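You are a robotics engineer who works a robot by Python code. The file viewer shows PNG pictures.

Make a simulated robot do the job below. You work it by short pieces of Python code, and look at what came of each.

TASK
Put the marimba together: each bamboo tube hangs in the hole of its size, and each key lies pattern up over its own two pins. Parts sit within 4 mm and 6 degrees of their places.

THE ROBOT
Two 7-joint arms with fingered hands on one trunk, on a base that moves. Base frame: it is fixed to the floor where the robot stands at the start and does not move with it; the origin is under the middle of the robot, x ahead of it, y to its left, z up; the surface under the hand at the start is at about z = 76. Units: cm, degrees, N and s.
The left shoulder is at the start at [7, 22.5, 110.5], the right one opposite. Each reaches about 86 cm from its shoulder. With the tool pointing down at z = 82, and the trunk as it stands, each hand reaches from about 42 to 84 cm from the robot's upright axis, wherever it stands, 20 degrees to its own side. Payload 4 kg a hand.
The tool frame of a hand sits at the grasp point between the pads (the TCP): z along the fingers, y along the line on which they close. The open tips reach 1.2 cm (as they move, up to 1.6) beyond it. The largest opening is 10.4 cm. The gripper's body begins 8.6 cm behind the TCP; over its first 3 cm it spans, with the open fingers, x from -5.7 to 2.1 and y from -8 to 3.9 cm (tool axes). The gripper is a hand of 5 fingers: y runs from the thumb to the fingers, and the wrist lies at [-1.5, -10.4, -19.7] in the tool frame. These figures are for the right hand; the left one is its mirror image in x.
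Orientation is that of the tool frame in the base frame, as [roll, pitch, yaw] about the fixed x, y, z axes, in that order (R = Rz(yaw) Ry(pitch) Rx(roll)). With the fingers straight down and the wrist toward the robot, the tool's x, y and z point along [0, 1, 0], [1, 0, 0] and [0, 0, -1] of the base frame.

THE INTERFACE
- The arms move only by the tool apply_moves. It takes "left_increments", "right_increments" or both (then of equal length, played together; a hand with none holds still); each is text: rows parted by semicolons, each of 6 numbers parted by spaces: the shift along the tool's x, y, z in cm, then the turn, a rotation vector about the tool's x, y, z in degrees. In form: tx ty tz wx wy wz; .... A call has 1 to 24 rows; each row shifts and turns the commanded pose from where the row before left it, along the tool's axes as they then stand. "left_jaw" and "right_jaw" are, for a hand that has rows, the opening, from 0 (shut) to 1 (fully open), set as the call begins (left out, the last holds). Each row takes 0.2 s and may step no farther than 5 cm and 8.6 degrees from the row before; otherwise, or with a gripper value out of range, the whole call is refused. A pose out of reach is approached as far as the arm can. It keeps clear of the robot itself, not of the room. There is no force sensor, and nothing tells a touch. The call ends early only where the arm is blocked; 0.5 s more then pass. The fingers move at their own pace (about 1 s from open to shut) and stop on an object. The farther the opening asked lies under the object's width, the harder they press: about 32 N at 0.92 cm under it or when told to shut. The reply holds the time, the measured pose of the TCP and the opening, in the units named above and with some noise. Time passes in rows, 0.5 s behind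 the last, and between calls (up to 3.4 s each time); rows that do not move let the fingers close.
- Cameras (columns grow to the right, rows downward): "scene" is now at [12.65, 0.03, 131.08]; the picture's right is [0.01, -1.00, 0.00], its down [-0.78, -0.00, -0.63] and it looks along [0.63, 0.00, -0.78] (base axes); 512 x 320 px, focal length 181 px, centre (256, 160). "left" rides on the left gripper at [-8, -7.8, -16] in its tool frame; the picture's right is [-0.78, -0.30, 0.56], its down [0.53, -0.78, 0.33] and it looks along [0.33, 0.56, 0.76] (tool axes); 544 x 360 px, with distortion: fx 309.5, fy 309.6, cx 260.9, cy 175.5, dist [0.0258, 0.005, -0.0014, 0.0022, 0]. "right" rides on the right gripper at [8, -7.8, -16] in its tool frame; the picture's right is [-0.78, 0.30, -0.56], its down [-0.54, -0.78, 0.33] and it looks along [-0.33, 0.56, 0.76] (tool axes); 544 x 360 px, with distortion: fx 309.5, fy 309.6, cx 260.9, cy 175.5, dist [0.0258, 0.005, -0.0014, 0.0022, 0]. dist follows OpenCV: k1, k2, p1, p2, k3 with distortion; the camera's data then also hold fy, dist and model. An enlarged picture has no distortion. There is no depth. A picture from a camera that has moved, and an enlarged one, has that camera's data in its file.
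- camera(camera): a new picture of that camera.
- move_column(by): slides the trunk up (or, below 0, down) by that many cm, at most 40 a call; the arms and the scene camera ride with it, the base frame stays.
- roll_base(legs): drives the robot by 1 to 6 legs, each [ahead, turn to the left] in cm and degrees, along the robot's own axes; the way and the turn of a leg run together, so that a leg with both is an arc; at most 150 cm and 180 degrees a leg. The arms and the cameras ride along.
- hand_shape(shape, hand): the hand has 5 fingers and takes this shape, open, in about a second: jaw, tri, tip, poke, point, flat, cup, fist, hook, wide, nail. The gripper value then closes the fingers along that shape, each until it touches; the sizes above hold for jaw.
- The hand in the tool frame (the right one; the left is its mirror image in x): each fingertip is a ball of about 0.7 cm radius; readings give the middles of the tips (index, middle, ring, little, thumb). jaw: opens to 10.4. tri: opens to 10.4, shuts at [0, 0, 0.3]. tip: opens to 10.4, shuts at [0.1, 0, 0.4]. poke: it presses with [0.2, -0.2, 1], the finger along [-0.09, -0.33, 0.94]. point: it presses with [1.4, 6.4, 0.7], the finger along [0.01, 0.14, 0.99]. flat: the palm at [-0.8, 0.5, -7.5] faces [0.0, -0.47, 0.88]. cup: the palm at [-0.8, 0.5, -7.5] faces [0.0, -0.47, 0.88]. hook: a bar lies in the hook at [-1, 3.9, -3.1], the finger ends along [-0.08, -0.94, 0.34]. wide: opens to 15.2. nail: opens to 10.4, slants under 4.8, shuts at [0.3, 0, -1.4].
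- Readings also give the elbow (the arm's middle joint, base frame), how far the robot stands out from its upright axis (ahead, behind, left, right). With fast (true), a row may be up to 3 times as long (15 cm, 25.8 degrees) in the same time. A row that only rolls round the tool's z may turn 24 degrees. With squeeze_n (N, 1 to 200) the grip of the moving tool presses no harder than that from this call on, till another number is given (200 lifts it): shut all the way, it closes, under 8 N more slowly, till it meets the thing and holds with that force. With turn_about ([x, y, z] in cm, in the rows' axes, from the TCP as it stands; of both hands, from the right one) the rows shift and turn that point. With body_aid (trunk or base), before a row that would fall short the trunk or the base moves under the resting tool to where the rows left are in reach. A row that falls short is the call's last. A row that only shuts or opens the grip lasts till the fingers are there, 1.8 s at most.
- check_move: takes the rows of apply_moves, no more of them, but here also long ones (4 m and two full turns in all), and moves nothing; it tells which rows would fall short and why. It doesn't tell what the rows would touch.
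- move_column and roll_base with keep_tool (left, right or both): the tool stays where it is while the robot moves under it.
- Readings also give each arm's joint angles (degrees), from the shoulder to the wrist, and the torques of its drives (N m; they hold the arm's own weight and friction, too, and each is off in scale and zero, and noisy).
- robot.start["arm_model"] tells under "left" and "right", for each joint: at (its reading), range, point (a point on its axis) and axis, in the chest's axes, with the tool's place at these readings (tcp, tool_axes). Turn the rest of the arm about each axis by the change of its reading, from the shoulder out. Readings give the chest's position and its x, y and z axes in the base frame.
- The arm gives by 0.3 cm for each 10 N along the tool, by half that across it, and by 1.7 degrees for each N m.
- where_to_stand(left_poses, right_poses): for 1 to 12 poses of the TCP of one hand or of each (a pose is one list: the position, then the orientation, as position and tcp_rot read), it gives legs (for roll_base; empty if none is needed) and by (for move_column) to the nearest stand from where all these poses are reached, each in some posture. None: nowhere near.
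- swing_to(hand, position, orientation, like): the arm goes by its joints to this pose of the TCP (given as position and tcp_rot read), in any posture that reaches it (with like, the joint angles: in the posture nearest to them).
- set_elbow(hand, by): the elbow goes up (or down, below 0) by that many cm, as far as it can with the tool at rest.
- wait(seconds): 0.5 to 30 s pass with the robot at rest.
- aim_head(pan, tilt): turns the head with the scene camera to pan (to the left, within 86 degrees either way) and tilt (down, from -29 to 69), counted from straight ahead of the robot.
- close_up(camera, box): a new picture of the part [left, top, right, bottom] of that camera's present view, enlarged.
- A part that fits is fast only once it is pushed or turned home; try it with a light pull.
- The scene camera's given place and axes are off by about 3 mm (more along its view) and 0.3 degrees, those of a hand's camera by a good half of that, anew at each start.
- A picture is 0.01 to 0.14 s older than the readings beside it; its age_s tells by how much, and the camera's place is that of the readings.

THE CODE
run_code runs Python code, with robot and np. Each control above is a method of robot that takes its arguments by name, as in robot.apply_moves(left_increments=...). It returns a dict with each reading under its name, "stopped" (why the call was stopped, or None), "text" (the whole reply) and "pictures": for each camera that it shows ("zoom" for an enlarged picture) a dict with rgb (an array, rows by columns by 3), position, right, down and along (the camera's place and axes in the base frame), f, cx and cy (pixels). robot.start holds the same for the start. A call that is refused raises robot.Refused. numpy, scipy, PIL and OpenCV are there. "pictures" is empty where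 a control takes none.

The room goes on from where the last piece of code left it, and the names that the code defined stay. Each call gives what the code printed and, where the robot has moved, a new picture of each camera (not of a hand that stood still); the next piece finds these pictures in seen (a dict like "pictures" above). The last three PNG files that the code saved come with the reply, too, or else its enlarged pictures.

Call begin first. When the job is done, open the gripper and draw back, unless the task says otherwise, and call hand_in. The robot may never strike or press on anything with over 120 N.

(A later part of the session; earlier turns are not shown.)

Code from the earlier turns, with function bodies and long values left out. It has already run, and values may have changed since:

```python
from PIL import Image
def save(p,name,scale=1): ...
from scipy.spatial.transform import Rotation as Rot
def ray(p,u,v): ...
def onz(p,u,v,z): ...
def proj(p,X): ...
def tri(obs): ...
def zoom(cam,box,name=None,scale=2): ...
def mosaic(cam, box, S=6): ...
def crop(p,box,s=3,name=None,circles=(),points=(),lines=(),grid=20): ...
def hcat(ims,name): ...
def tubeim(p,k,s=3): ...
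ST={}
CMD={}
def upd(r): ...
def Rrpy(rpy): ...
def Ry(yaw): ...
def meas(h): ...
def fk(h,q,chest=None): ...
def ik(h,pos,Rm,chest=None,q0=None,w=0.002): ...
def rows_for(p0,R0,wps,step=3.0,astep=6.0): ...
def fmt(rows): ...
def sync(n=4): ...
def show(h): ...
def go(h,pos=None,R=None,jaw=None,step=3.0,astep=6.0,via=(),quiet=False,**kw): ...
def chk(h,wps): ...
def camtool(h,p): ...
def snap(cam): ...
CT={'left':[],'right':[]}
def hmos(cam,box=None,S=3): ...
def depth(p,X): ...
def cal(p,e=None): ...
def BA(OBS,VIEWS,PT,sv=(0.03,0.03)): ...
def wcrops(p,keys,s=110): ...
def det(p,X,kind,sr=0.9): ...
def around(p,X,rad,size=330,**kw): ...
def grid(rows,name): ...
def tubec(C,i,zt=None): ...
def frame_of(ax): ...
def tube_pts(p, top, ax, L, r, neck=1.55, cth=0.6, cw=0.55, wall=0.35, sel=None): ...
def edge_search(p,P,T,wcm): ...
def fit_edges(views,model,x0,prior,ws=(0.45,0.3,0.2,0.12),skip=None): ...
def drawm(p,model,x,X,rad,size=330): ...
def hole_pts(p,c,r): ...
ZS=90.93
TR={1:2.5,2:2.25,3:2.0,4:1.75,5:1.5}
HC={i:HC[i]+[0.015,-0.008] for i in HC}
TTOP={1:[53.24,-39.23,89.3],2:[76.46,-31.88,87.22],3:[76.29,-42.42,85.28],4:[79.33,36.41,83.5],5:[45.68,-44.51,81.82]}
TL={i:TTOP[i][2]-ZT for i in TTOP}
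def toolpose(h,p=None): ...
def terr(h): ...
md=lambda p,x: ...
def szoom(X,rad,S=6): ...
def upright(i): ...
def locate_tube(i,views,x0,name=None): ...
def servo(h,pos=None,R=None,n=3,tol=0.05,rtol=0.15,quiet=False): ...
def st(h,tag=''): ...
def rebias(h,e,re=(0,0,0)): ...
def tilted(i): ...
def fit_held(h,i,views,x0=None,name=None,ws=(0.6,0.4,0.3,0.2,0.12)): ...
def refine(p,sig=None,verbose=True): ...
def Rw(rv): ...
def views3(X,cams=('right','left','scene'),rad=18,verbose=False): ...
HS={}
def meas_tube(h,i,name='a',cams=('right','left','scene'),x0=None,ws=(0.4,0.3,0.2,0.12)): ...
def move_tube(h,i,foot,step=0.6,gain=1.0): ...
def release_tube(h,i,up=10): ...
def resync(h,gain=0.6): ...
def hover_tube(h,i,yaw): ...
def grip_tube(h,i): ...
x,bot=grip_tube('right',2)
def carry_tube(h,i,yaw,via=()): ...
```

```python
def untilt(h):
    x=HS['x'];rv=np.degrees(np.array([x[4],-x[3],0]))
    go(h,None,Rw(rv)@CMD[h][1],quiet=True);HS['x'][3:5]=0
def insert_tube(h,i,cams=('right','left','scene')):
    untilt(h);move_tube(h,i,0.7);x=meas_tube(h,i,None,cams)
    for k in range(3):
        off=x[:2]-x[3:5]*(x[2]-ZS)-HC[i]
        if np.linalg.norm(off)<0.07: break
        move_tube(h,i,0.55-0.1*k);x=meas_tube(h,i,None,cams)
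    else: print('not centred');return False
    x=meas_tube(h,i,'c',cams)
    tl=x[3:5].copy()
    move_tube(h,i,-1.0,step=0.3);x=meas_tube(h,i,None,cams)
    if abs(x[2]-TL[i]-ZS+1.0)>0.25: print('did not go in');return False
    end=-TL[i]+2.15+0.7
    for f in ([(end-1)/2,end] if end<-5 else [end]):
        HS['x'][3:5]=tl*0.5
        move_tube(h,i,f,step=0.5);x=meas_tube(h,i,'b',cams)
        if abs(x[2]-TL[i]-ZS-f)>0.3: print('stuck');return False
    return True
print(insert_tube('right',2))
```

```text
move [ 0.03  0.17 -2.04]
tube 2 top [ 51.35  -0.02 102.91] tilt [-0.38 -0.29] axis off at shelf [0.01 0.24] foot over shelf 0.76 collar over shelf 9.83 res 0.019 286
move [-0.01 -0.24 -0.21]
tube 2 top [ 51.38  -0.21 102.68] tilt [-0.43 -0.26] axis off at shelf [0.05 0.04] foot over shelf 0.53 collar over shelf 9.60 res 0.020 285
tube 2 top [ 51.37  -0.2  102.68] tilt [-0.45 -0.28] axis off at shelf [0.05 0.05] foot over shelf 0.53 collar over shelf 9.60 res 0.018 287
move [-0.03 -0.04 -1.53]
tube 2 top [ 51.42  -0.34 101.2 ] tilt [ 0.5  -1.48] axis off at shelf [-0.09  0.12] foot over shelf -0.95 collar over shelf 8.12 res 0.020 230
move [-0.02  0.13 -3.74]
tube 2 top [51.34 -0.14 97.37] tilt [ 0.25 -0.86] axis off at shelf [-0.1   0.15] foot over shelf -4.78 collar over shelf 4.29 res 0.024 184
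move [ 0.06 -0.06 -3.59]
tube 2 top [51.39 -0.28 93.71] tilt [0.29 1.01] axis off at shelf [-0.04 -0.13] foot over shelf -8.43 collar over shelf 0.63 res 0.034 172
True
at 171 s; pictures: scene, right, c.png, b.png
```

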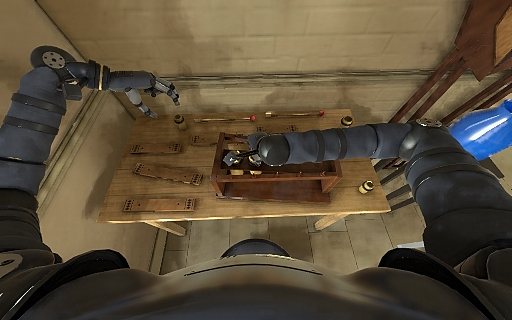

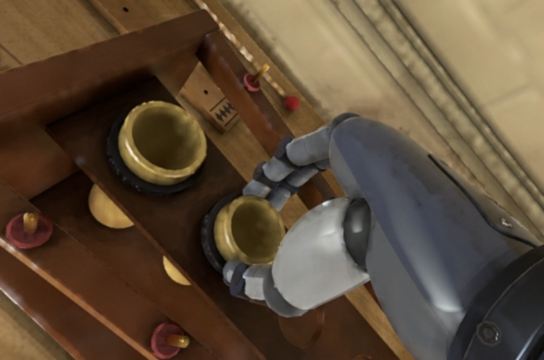

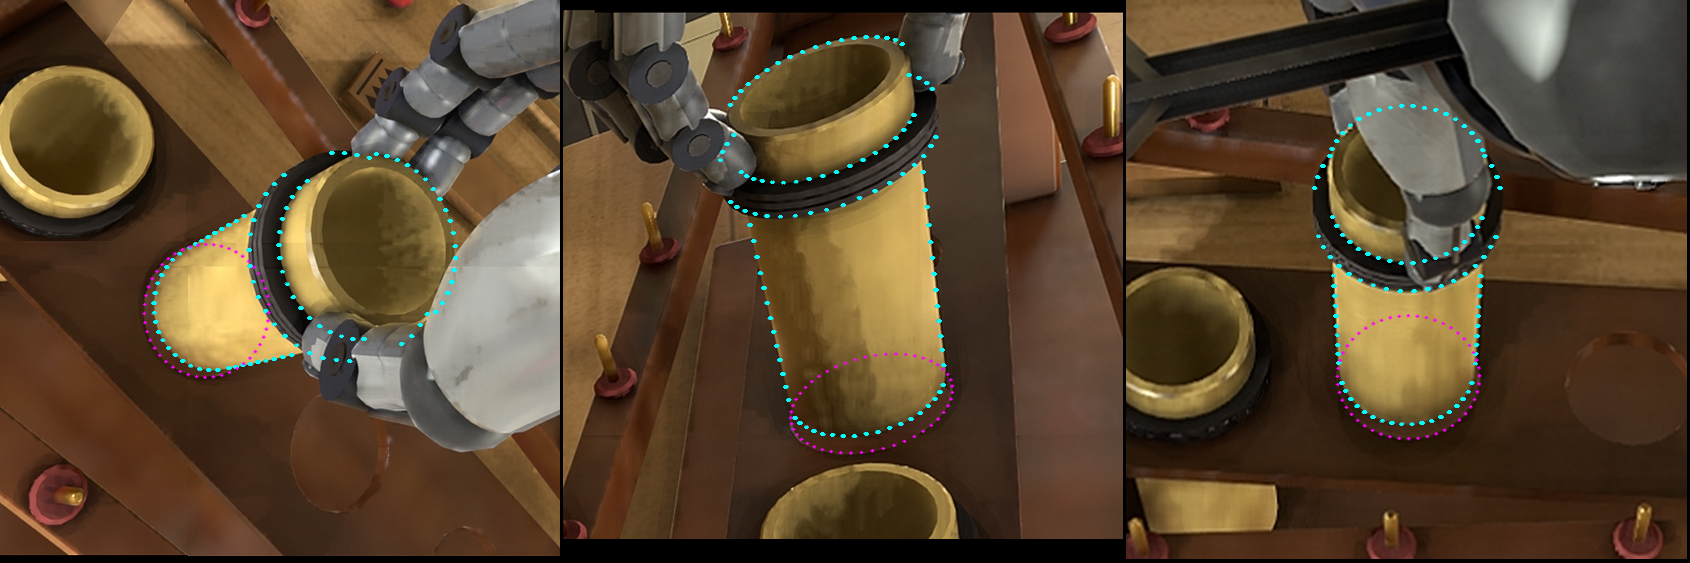

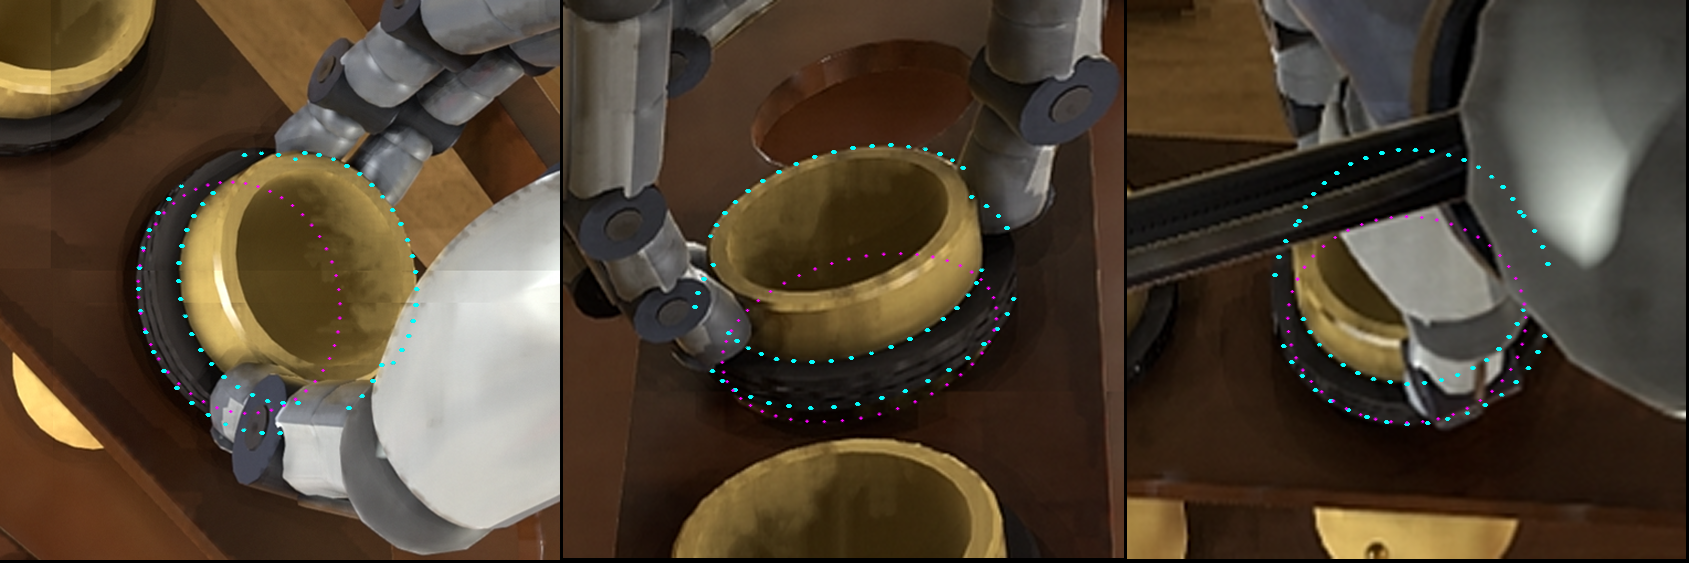

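```python
release_tube('right',2);Image.open('a.png').save('c.png')
go('right',[58,-15,107],100);go('right',[76.3,-42.4,100],80)
x=hover_tube('right',3,80)
```

```text
move [ 0.03  0.08 -0.63]
right at [51.36 -0.08 92.98] err [-0.11  0.08  0.06] rerr [0.18 0.   0.  ] gap 5.36 elbow [41.92, -35.37, 115.23] q [66.3, 26.5, -95.1, 118.7, 25.9, -80.5, 83.2] chz 127.47
[[0.86, 3.43, 0.42], [-0.88, 3.36, 0.45], [-2.51, -0.74, -5.58], [-3.73, -0.87, -6.19], [-0.02, -3.48, 0.32]]
right at [ 51.47  -0.22 102.98] err [-0.   -0.06  0.06] rerr [0.18 0.   0.1 ] gap 5.36 elbow [43.5, -35.23, 119.81] q [75.7, 26.4, -85.6, 125.0, 40.5, -89.6, 80.6] chz 127.28
seated: off [ 0.01 -0.04] top 93.14434635097585 tilt [0.24 0.02]
right at [ 57.89 -14.75 107.07] err [-0.11  0.25  0.07] rerr [0.08 0.12 0.4 ] gap 5.42 elbow [36.04, -46.96, 124.02] q [80.0, 50.6, -79.4, 122.6, 53.8, -77.8, 62.8] chz 127.29
right at [ 76.38 -42.33  99.91] err [ 0.08  0.07 -0.09] rerr [0.02 0.1  0.3 ] gap 5.42 elbow [35.41, -47.07, 121.83] q [74.9, 51.5, -78.1, 65.2, 64.6, -52.6, 28.9] chz 127.32
right at [ 76.38 -42.36  89.11] err [ 0.09  0.06 -0.17] rerr [0.02 0.1  0.3 ] gap 6.07 elbow [35.97, -44.96, 117.72] q [66.1, 46.4, -80.6, 55.9, 63.0, -40.2, 29.3] chz 127.09
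  resync right [ 0.02  0.03 -0.14] [-0.06  0.08  0.28]
tube 3 [ 76.31 -42.49  85.23] res 0.028 196
moved by [ 0.02 -0.07 -0.05]
hand-only fit [ 76.28 -42.51  85.28] hand err by sight [ 0.23 -0.01 -0.05]
at 185 s; pictures: scene, right, c.png, a.png
```

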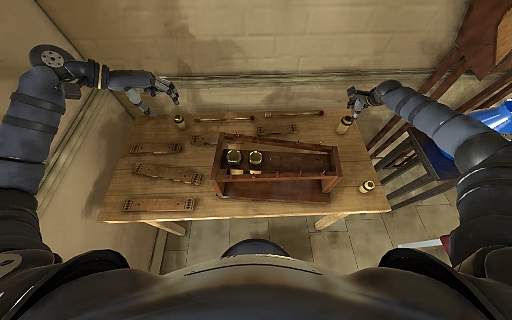

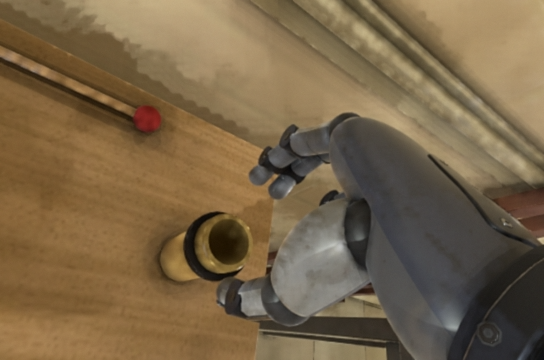

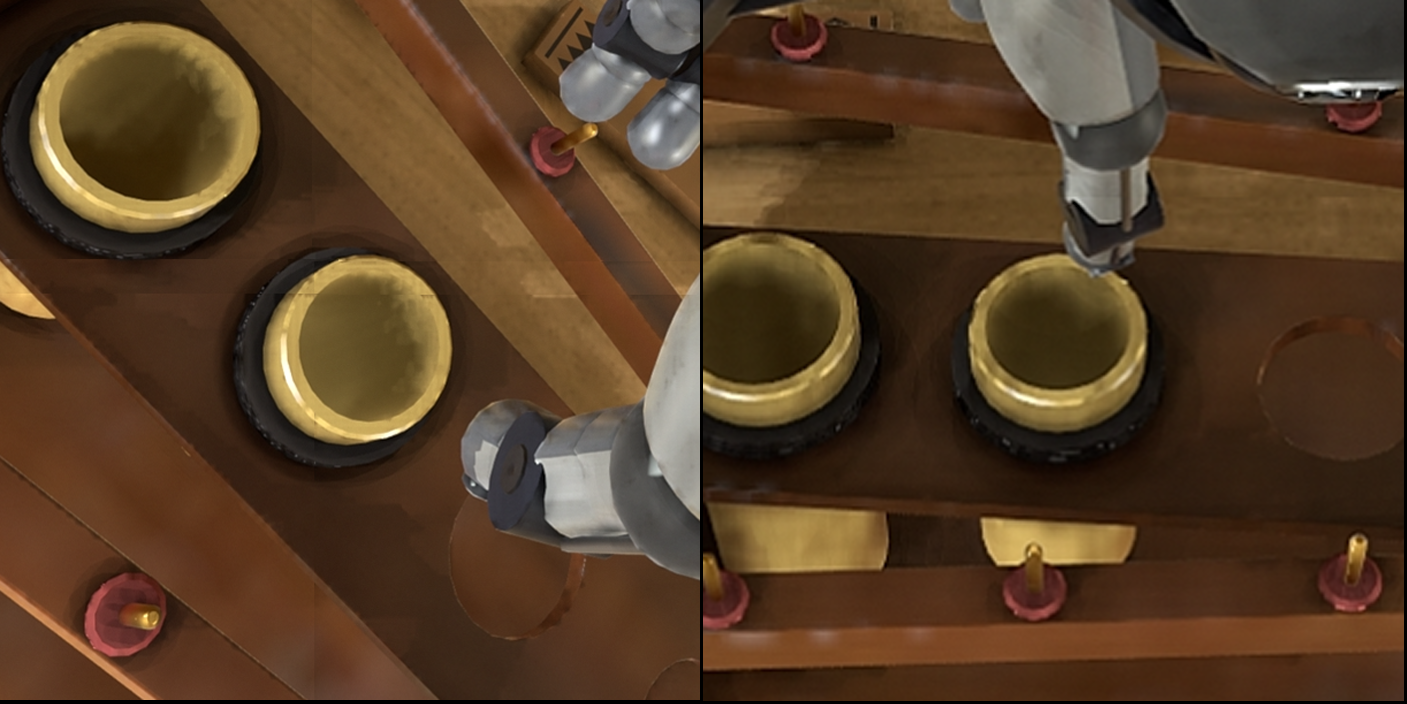

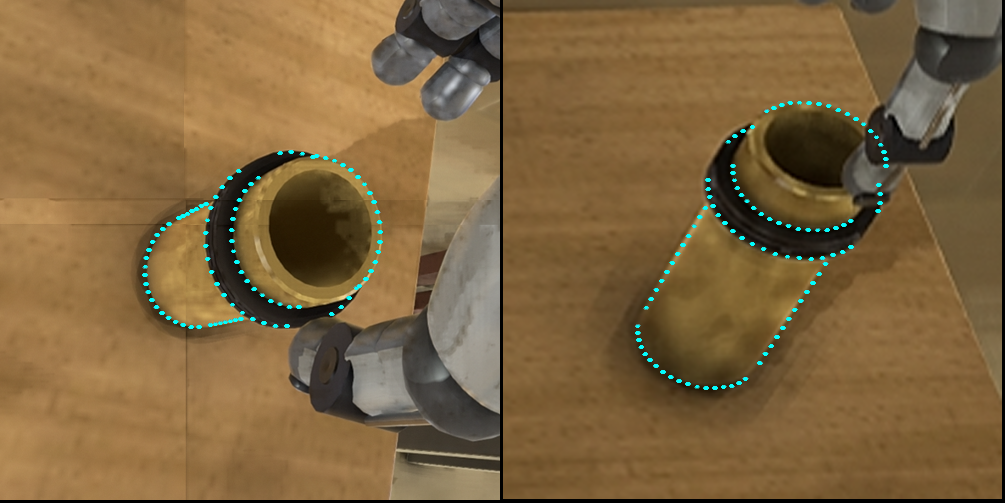

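```python
x,bot=grip_tube('right',3)
assert bot[2]>77.5
go('left',[60,17,108])
carry_tube('right',3,115)
meas_tube('right',3,x0=np.r_[CMD['right'][0]+[-0.15,-0.1,0.3],0,0],ws=(0.6,0.4,0.3,0.2,0.12));
```

```text
right at [ 76.28 -42.33  84.93] err [ 0.1   0.17 -0.08] rerr [0.02 0.1  0.3 ] gap 6.07 elbow [36.78, -43.61, 115.47] q [62.2, 43.0, -80.1, 49.9, 63.2, -35.4, 27.5] chz 127.09
right at [ 76.16 -42.35  87.04] err [-0.02  0.15  0.03] rerr [-0.08  0.12  0.3 ] gap 3.39 elbow [36.35, -44.44, 117.01] q [64.2, 44.8, -81.0, 53.2, 63.0, -37.5, 29.0] chz 127.31
[[0.88, 2.22, 0.44], [-0.89, 2.55, 0.44], [-2.46, -0.59, -6.55], [-3.68, -0.58, -6.99], [-0.07, -2.69, 0.34]]
tube 3 top [ 76.21 -42.44  87.41] tilt deg [ 0.98 -0.8 ] bottom [ 76.05 -42.31  78.13] res 0.030 194
left at [ 59.86  16.98 107.94] err [-0.14 -0.02 -0.06] rerr [0.34 0.01 0.03] gap 6.2 elbow [30.92, 45.49, 110.8] q [41.6, 45.2, -26.9, 101.6, 91.5, -73.2, -25.3] chz 127.38
right at [ 50.84  -7.42 108.43] err [-0.09  0.17  0.15] rerr [-0.05 -0.13  0.1 ] gap 3.19 elbow [38.73, -43.61, 124.14] q [81.4, 43.6, -79.7, 132.2, 55.3, -80.2, 63.5] chz 127.64
right at [ 51.01  -7.3  102.84] err [0.08 0.29 0.13] rerr [-0.   0.   0.1] gap 3.18 elbow [37.88, -44.07, 121.34] q [74.6, 43.8, -84.8, 131.0, 45.0, -75.8, 64.6] chz 127.83
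tube 3 top [ 50.93  -7.45 103.11] tilt [ 1.27 -0.73] axis off at shelf [-0.27  0.3 ] foot over shelf 2.90 collar over shelf 10.03 res 0.019 283
at 199 s; pictures: scene, right, left, b.png, a.png
```

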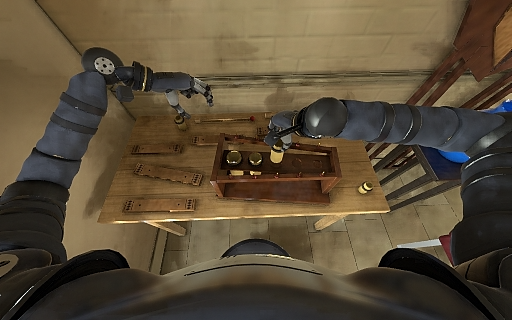

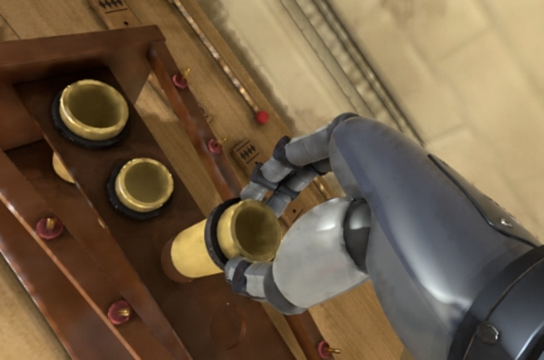

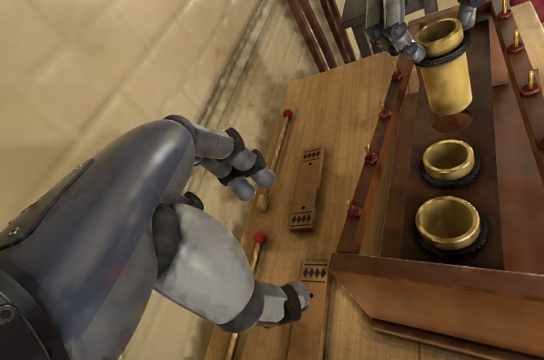

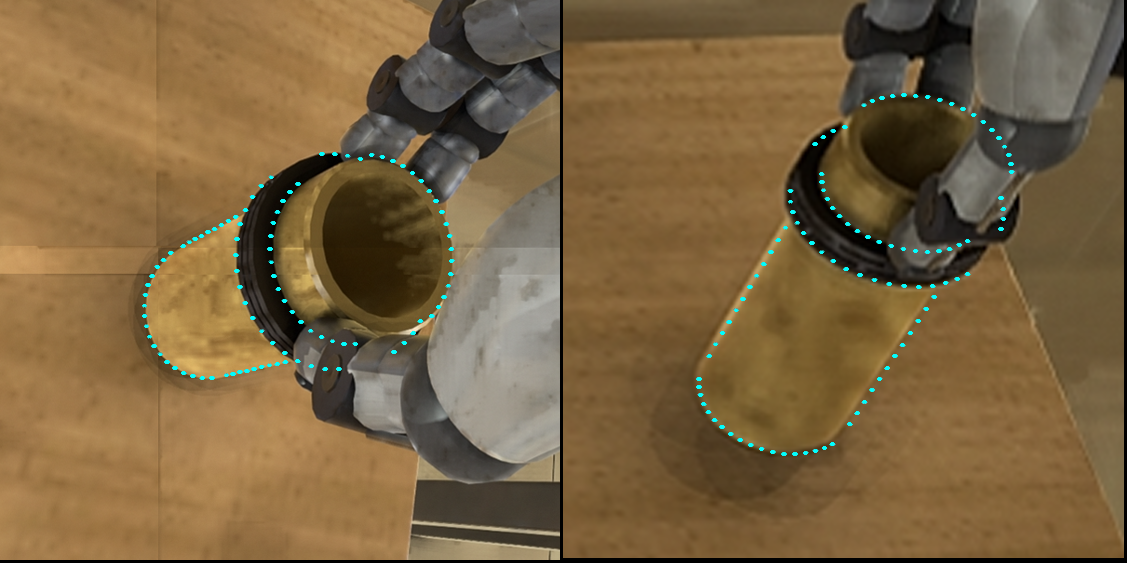

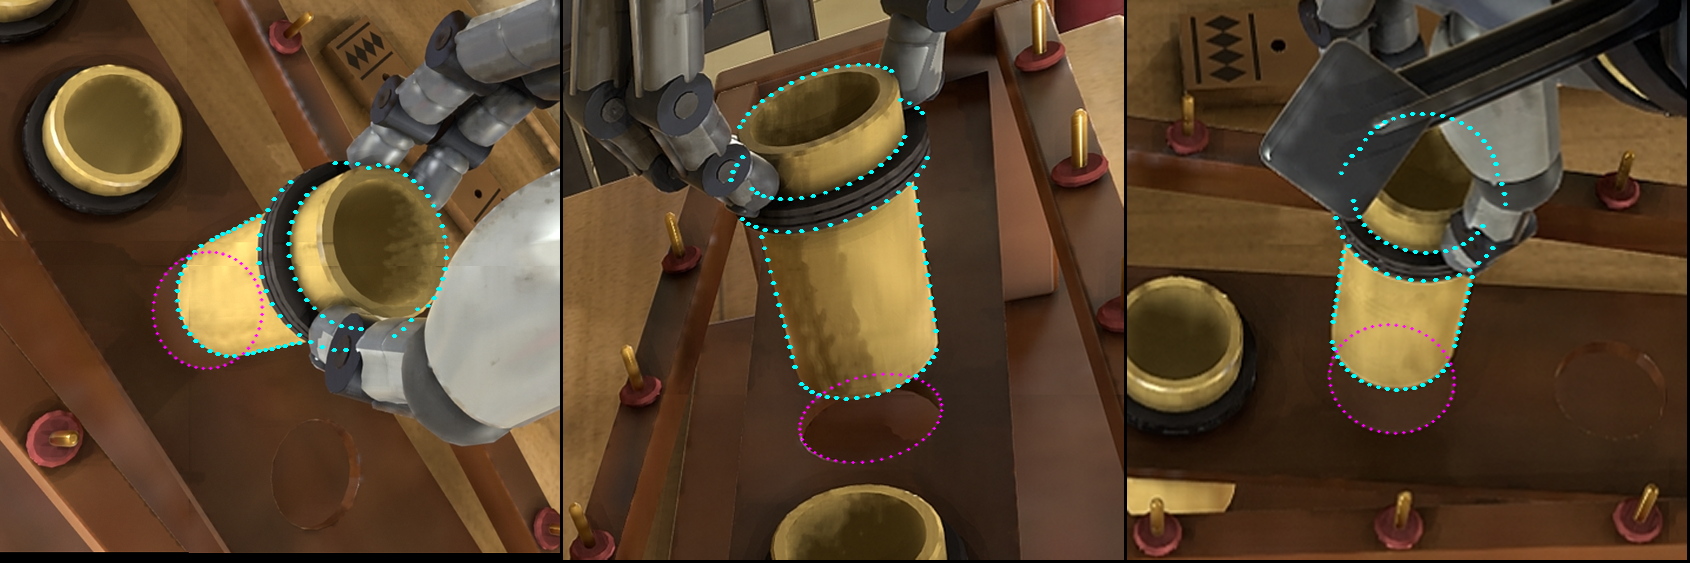

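```python
print(insert_tube('right',3))
```

```text
move [-0.   -0.14 -2.2 ]
tube 3 top [ 50.96  -7.59 100.89] tilt [ 1.28 -1.41] axis off at shelf [-0.19  0.25] foot over shelf 0.68 collar over shelf 7.81 res 0.021 281
move [ 0.19 -0.25 -0.13]
tube 3 top [ 51.08  -7.82 100.64] tilt [ 1.2  -1.45] axis off at shelf [-0.05  0.02] foot over shelf 0.44 collar over shelf 7.56 res 0.021 273
tube 3 top [ 51.07  -7.86 100.67] tilt [ 1.35 -1.63] axis off at shelf [-0.09  0.01] foot over shelf 0.47 collar over shelf 7.59 res 0.021 271
move [ 0.05  0.03 -1.46]
tube 3 top [51.24 -7.9  99.15] tilt [ 1.59 -1.86] axis off at shelf [ 0.08 -0.04] foot over shelf -1.05 collar over shelf 6.07 res 0.021 210
move [-0.24  0.23 -2.66]
tube 3 top [50.94 -7.73 96.58] tilt [ 0.51 -0.42] axis off at shelf [-0.04 -0.1 ] foot over shelf -3.63 collar over shelf 3.50 res 0.021 175
move [ 0.03  0.1  -2.8 ]
tube 3 top [50.92 -7.54 93.78] tilt [1.31 0.38] axis off at shelf [-0.07  0.04] foot over shelf -6.43 collar over shelf 0.70 res 0.031 167
True
at 209 s; pictures: scene, right, c.png, b.png
```

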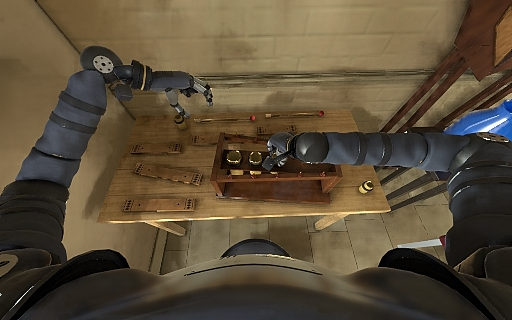

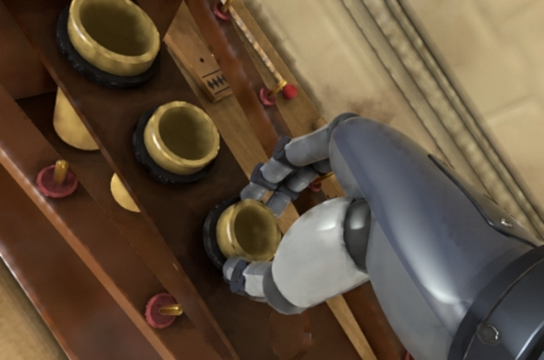

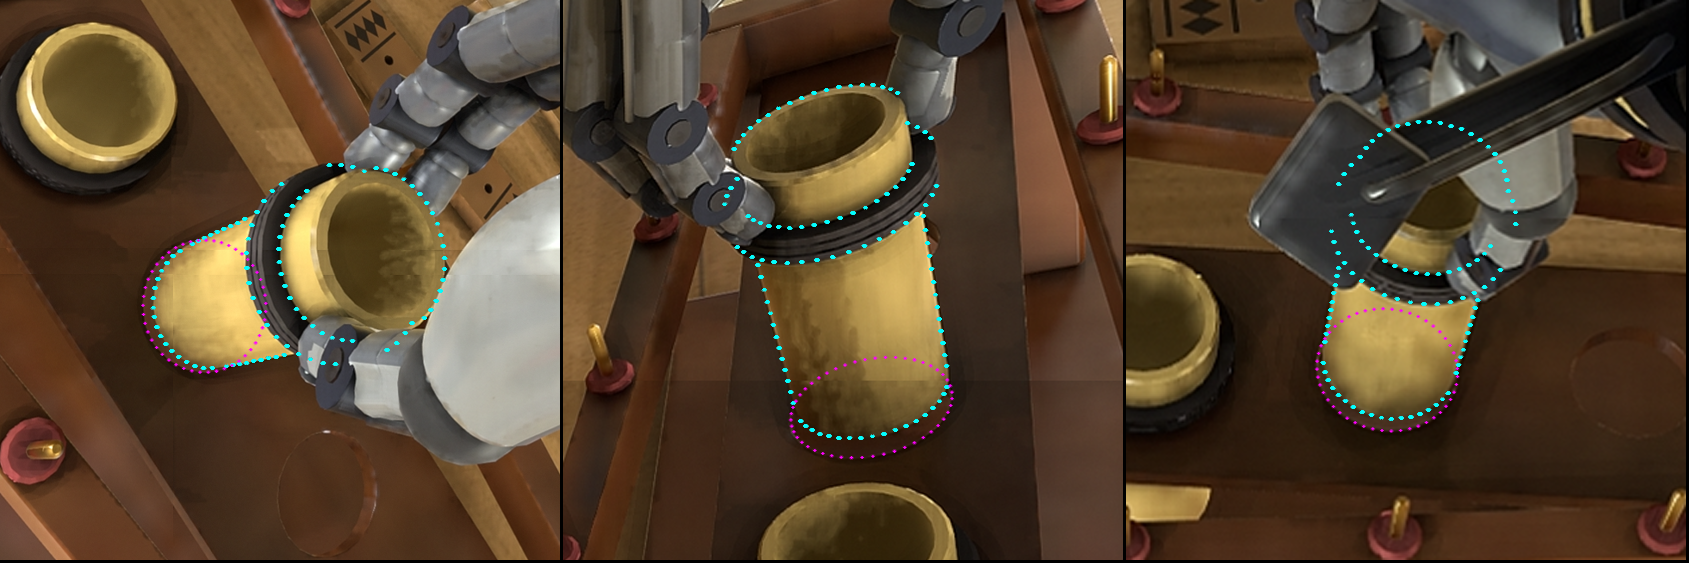

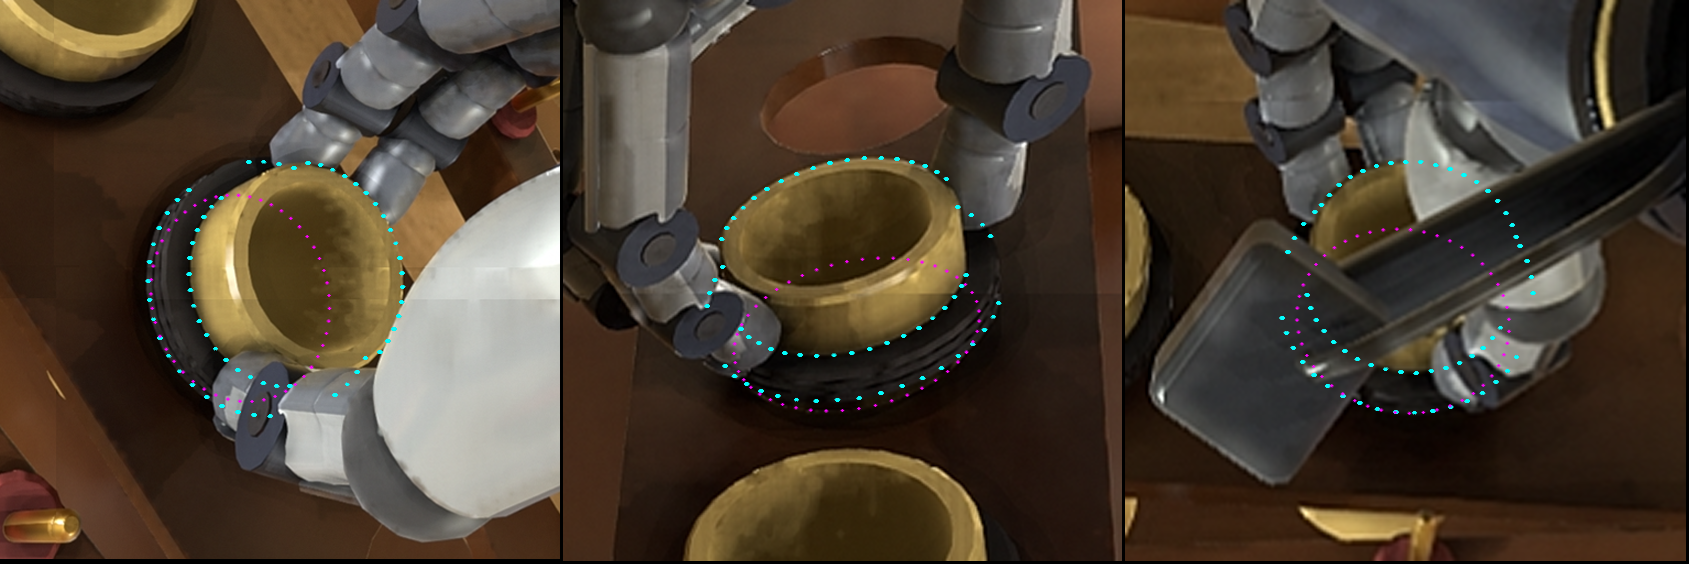

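```python
release_tube('right',3);Image.open('a.png').save('c.png')
go('right',[52,-30,105],105);go('right',[46,-44.5,100],90)
x=hover_tube('right',5,90)
```

```text
move [ 0.01 -0.05 -0.7 ]
right at [50.96 -7.58 92.72] err [ 0.01  0.1  -0.06] rerr [0.12 0.22 0.11] gap 4.89 elbow [36.93, -43.29, 116.27] q [64.4, 43.0, -93.1, 125.1, 27.7, -67.6, 67.5] chz 127.49
[[0.98, 3.02, 0.42], [-0.78, 3.22, 0.39], [-2.52, -0.66, -5.62], [-3.75, -0.79, -6.31], [0.08, -3.34, 0.24]]
right at [ 50.97  -7.65 102.93] err [0.02 0.03 0.15] rerr [0.26 0.17 0.11] gap 4.89 elbow [38.43, -43.92, 121.06] q [76.0, 44.1, -85.5, 132.0, 44.7, -76.3, 65.2] chz 127.32
seated: off [-0.04  0.01] top 93.17050534229989 tilt [ 0.4  -0.48]
right at [ 52.27 -30.05 105.21] err [ 0.27 -0.05  0.21] rerr [ 0.3  -0.33  0.1 ] gap 4.89 elbow [19.73, -55.32, 126.67] q [74.2, 83.4, -79.8, 129.5, 63.1, -55.7, 38.4] chz 127.8
right at [ 46.08 -44.5  100.06] err [0.08 0.   0.06] rerr [0.2 0.  0.2] gap 4.89 elbow [7.67, -54.69, 129.61] q [68.8, 105.6, -87.7, 125.5, 64.0, -38.4, 32.8] chz 126.93
right at [ 45.8  -44.39  85.89] err [0.12 0.12 0.07] rerr [0.1 0.1 0.2] gap 5.13 elbow [14.36, -55.86, 126.12] q [62.2, 92.2, -106.7, 113.8, 22.3, -23.1, 68.6] chz 127.08
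  resync right [0.17 0.08 0.03] [0.08 0.1  0.25]
tube 5 [ 45.58 -44.35  82.03] res 0.016 174
moved by [-0.1   0.16  0.21]
hand-only fit [ 45.61 -44.37  81.96] hand err by sight [0.02 0.14 0.12]
at 222 s; pictures: scene, right, c.png, a.png
```

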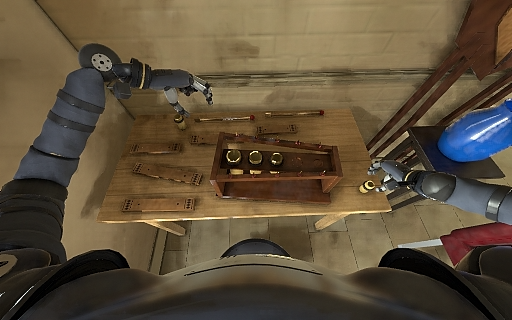

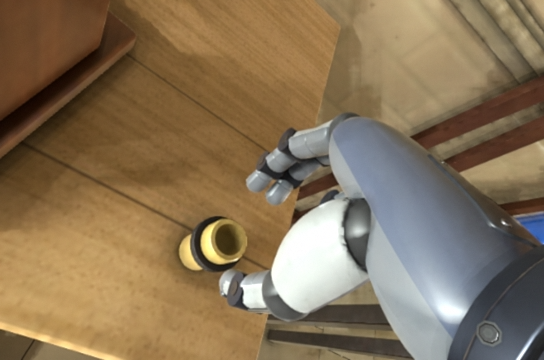

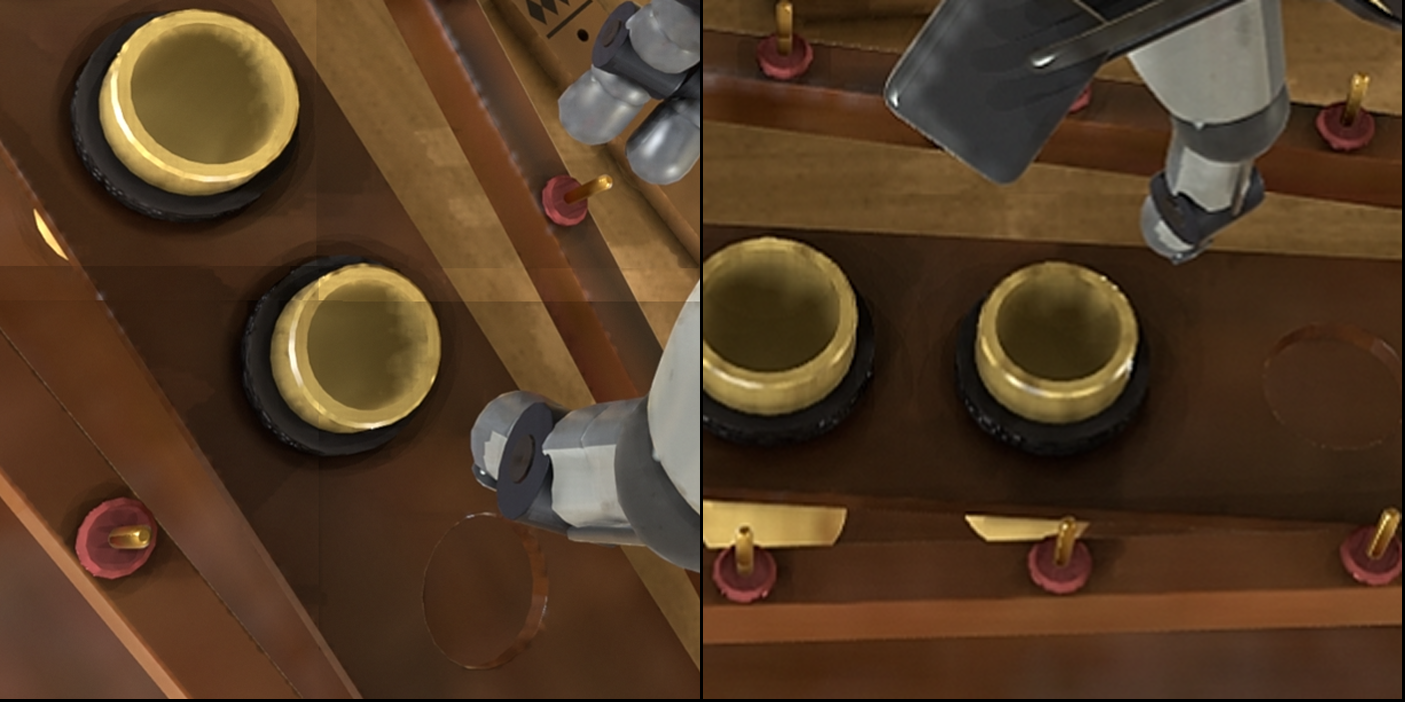

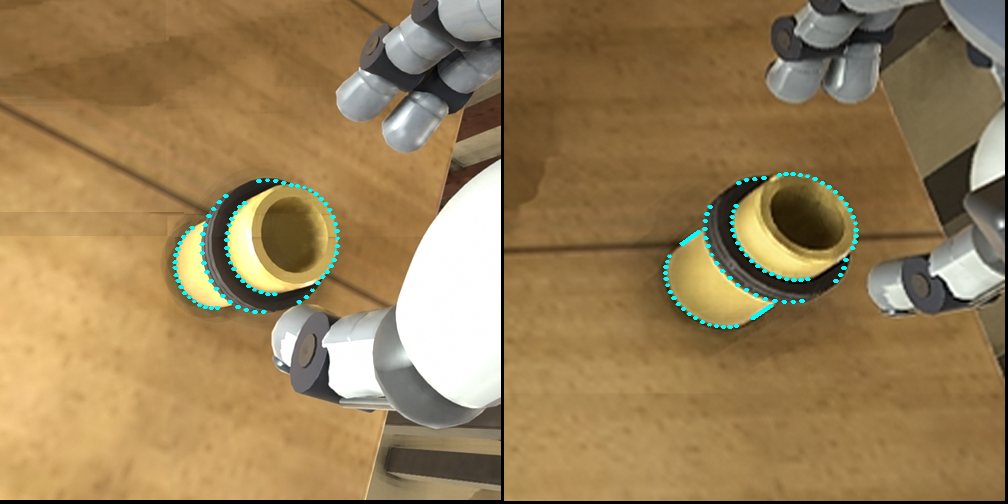

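```python
TL[5]=5.88
x,bot=grip_tube('right',5)
assert bot[2]>77.5
go('left',[60,4,108])
carry_tube('right',5,142)
meas_tube('right',5,x0=np.r_[CMD['right'][0]+[-0.1,-0.1,0.3],0,0],ws=(0.6,0.4,0.3,0.2,0.12));
```

```text
right at [ 45.67 -44.46  81.54] err [ 0.01  0.03 -0.09] rerr [0.1 0.1 0.3] gap 5.13 elbow [16.7, -55.49, 124.53] q [57.8, 86.8, -108.9, 108.1, 5.5, -21.0, 85.7] chz 127.09
right at [ 45.71 -44.36  83.64] err [0.05 0.13 0.01] rerr [ 0.1  0.1 -0.3] gap 2.4 elbow [15.6, -55.42, 125.45] q [59.7, 89.4, -107.7, 111.1, 13.7, -22.3, 77.7] chz 127.08
[[0.85, 1.83, 0.37], [-0.94, 1.62, 0.29], [-2.48, -0.57, -6.46], [-3.72, -0.6, -7.02], [0.07, -2.0, 0.26]]
tube 5 top [ 45.92 -44.64  83.58] tilt deg [ 1.55 -0.36] bottom [ 45.76 -44.6   77.71] res 0.018 178
left at [ 59.92   3.99 107.89] err [-0.08 -0.01 -0.11] rerr [ 0.25 -0.03  0.05] gap 6.2 elbow [36.42, 38.61, 109.32] q [48.4, 31.2, -38.1, 104.0, 76.3, -70.0, -9.7] chz 127.11
right at [ 50.08 -22.5  105.07] err [ 0.12 -0.1   0.19] rerr [ 0.22 -0.04 -0.3 ] gap 2.36 elbow [23.59, -53.95, 124.4] q [68.8, 75.9, -72.2, 126.9, 85.4, -53.7, -1.9] chz 127.6
right at [ 49.88 -22.44  99.24] err [-0.08 -0.04 -0.07] rerr [ 0.  -0.   0.1] gap 2.36 elbow [23.48, -53.65, 123.29] q [64.8, 75.1, -79.1, 124.9, 78.8, -45.6, -2.9] chz 127.62
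tube 5 top [ 49.78 -22.5   99.64] tilt [1.59 0.21] axis off at shelf [-0.43 -0.13] foot over shelf 2.83 collar over shelf 6.56 res 0.019 276
at 235 s; pictures: scene, right, left, b.png, a.png
```

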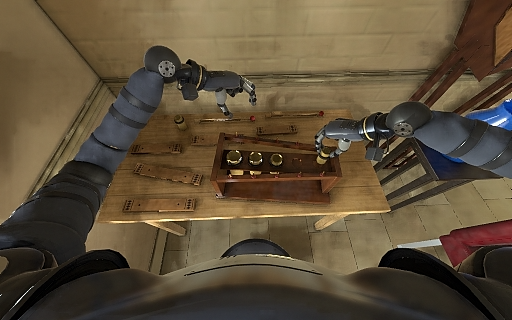

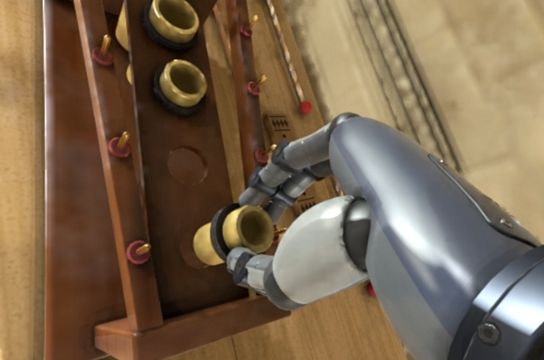

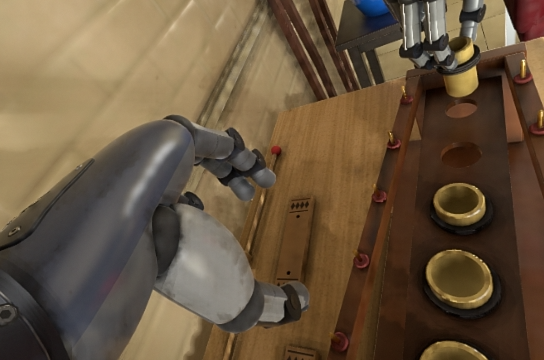

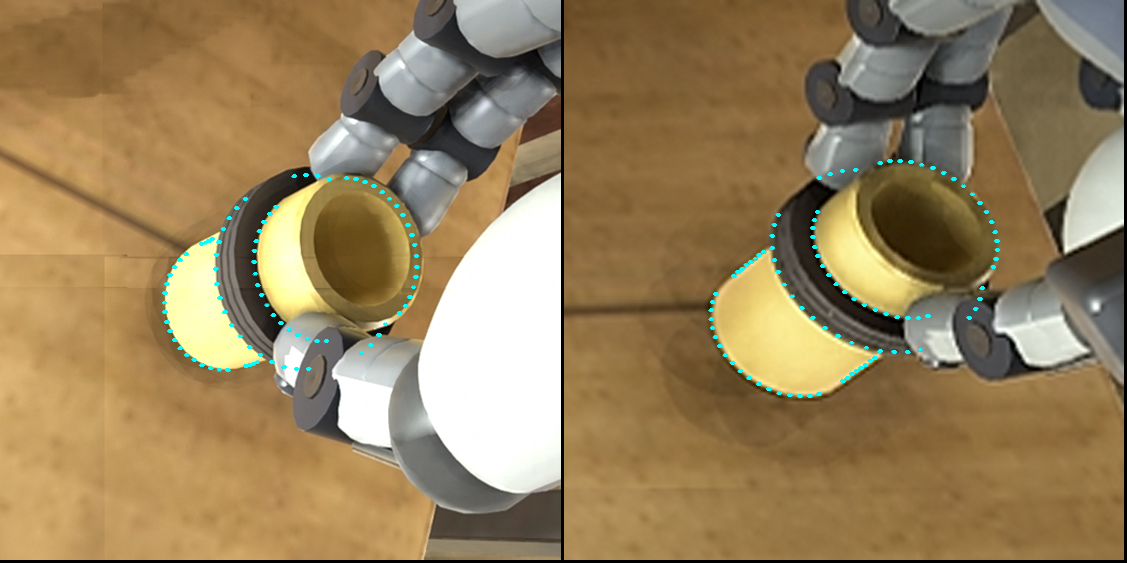

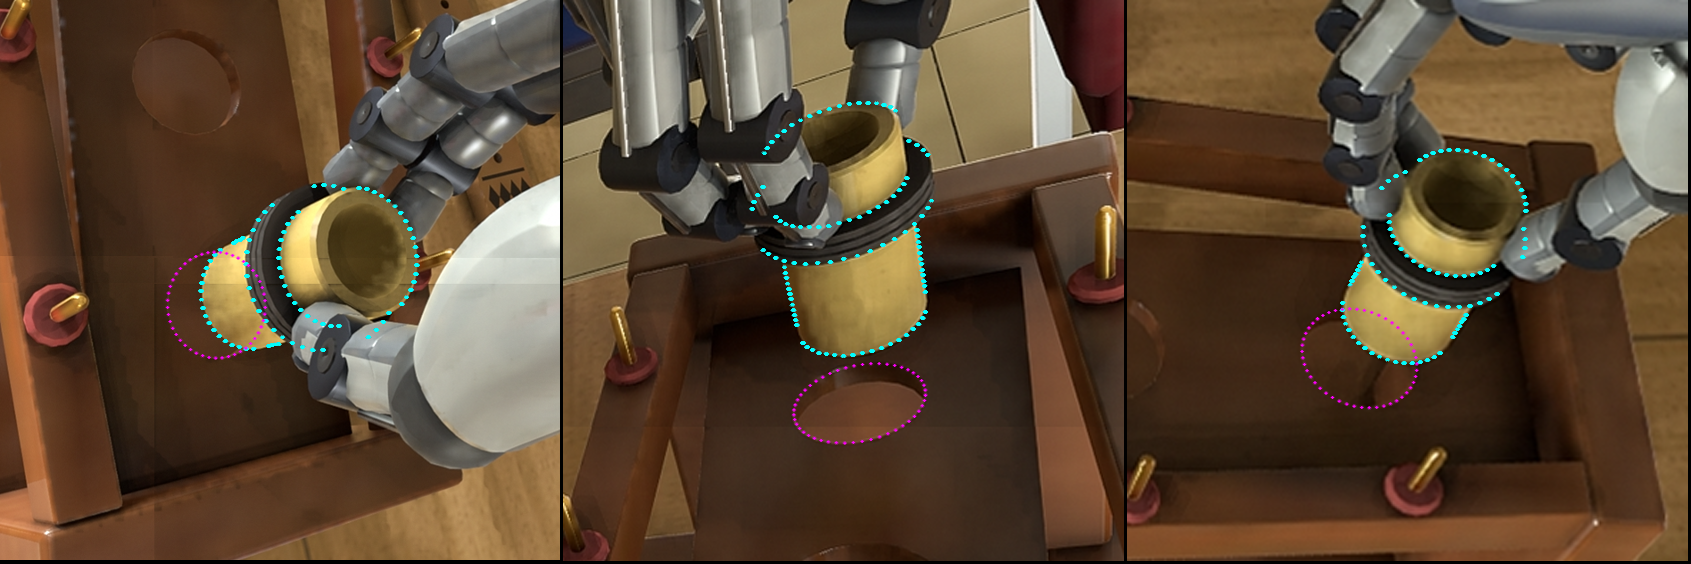

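```python
print(insert_tube('right',5))
```

```text
move [ 0.18  0.1  -2.13]
tube 5 top [ 50.14 -22.26  97.55] tilt [0.42 0.55] axis off at shelf [0.13 0.08] foot over shelf 0.74 collar over shelf 4.47 res 0.021 274
move [-0.14 -0.08 -0.19]
tube 5 top [ 50.04 -22.38  97.34] tilt [0.66 0.76] axis off at shelf [ 0.01 -0.06] foot over shelf 0.53 collar over shelf 4.26 res 0.020 273
tube 5 top [ 50.05 -22.38  97.34] tilt [0.71 0.77] axis off at shelf [ 0.01 -0.06] foot over shelf 0.53 collar over shelf 4.26 res 0.022 274
move [-0.03  0.04 -1.53]
tube 5 top [ 49.99 -22.33  95.81] tilt [0.5  1.18] axis off at shelf [-0.01 -0.03] foot over shelf -1.00 collar over shelf 2.73 res 0.023 194
move [-0.01 -0.05 -2.03]
tube 5 top [ 50.08 -22.36  93.72] tilt [ 1.26 -1.63] axis off at shelf [0.06 0.12] foot over shelf -3.08 collar over shelf 0.64 res 0.031 174
True
at 242 s; pictures: scene, right, c.png, b.png
```

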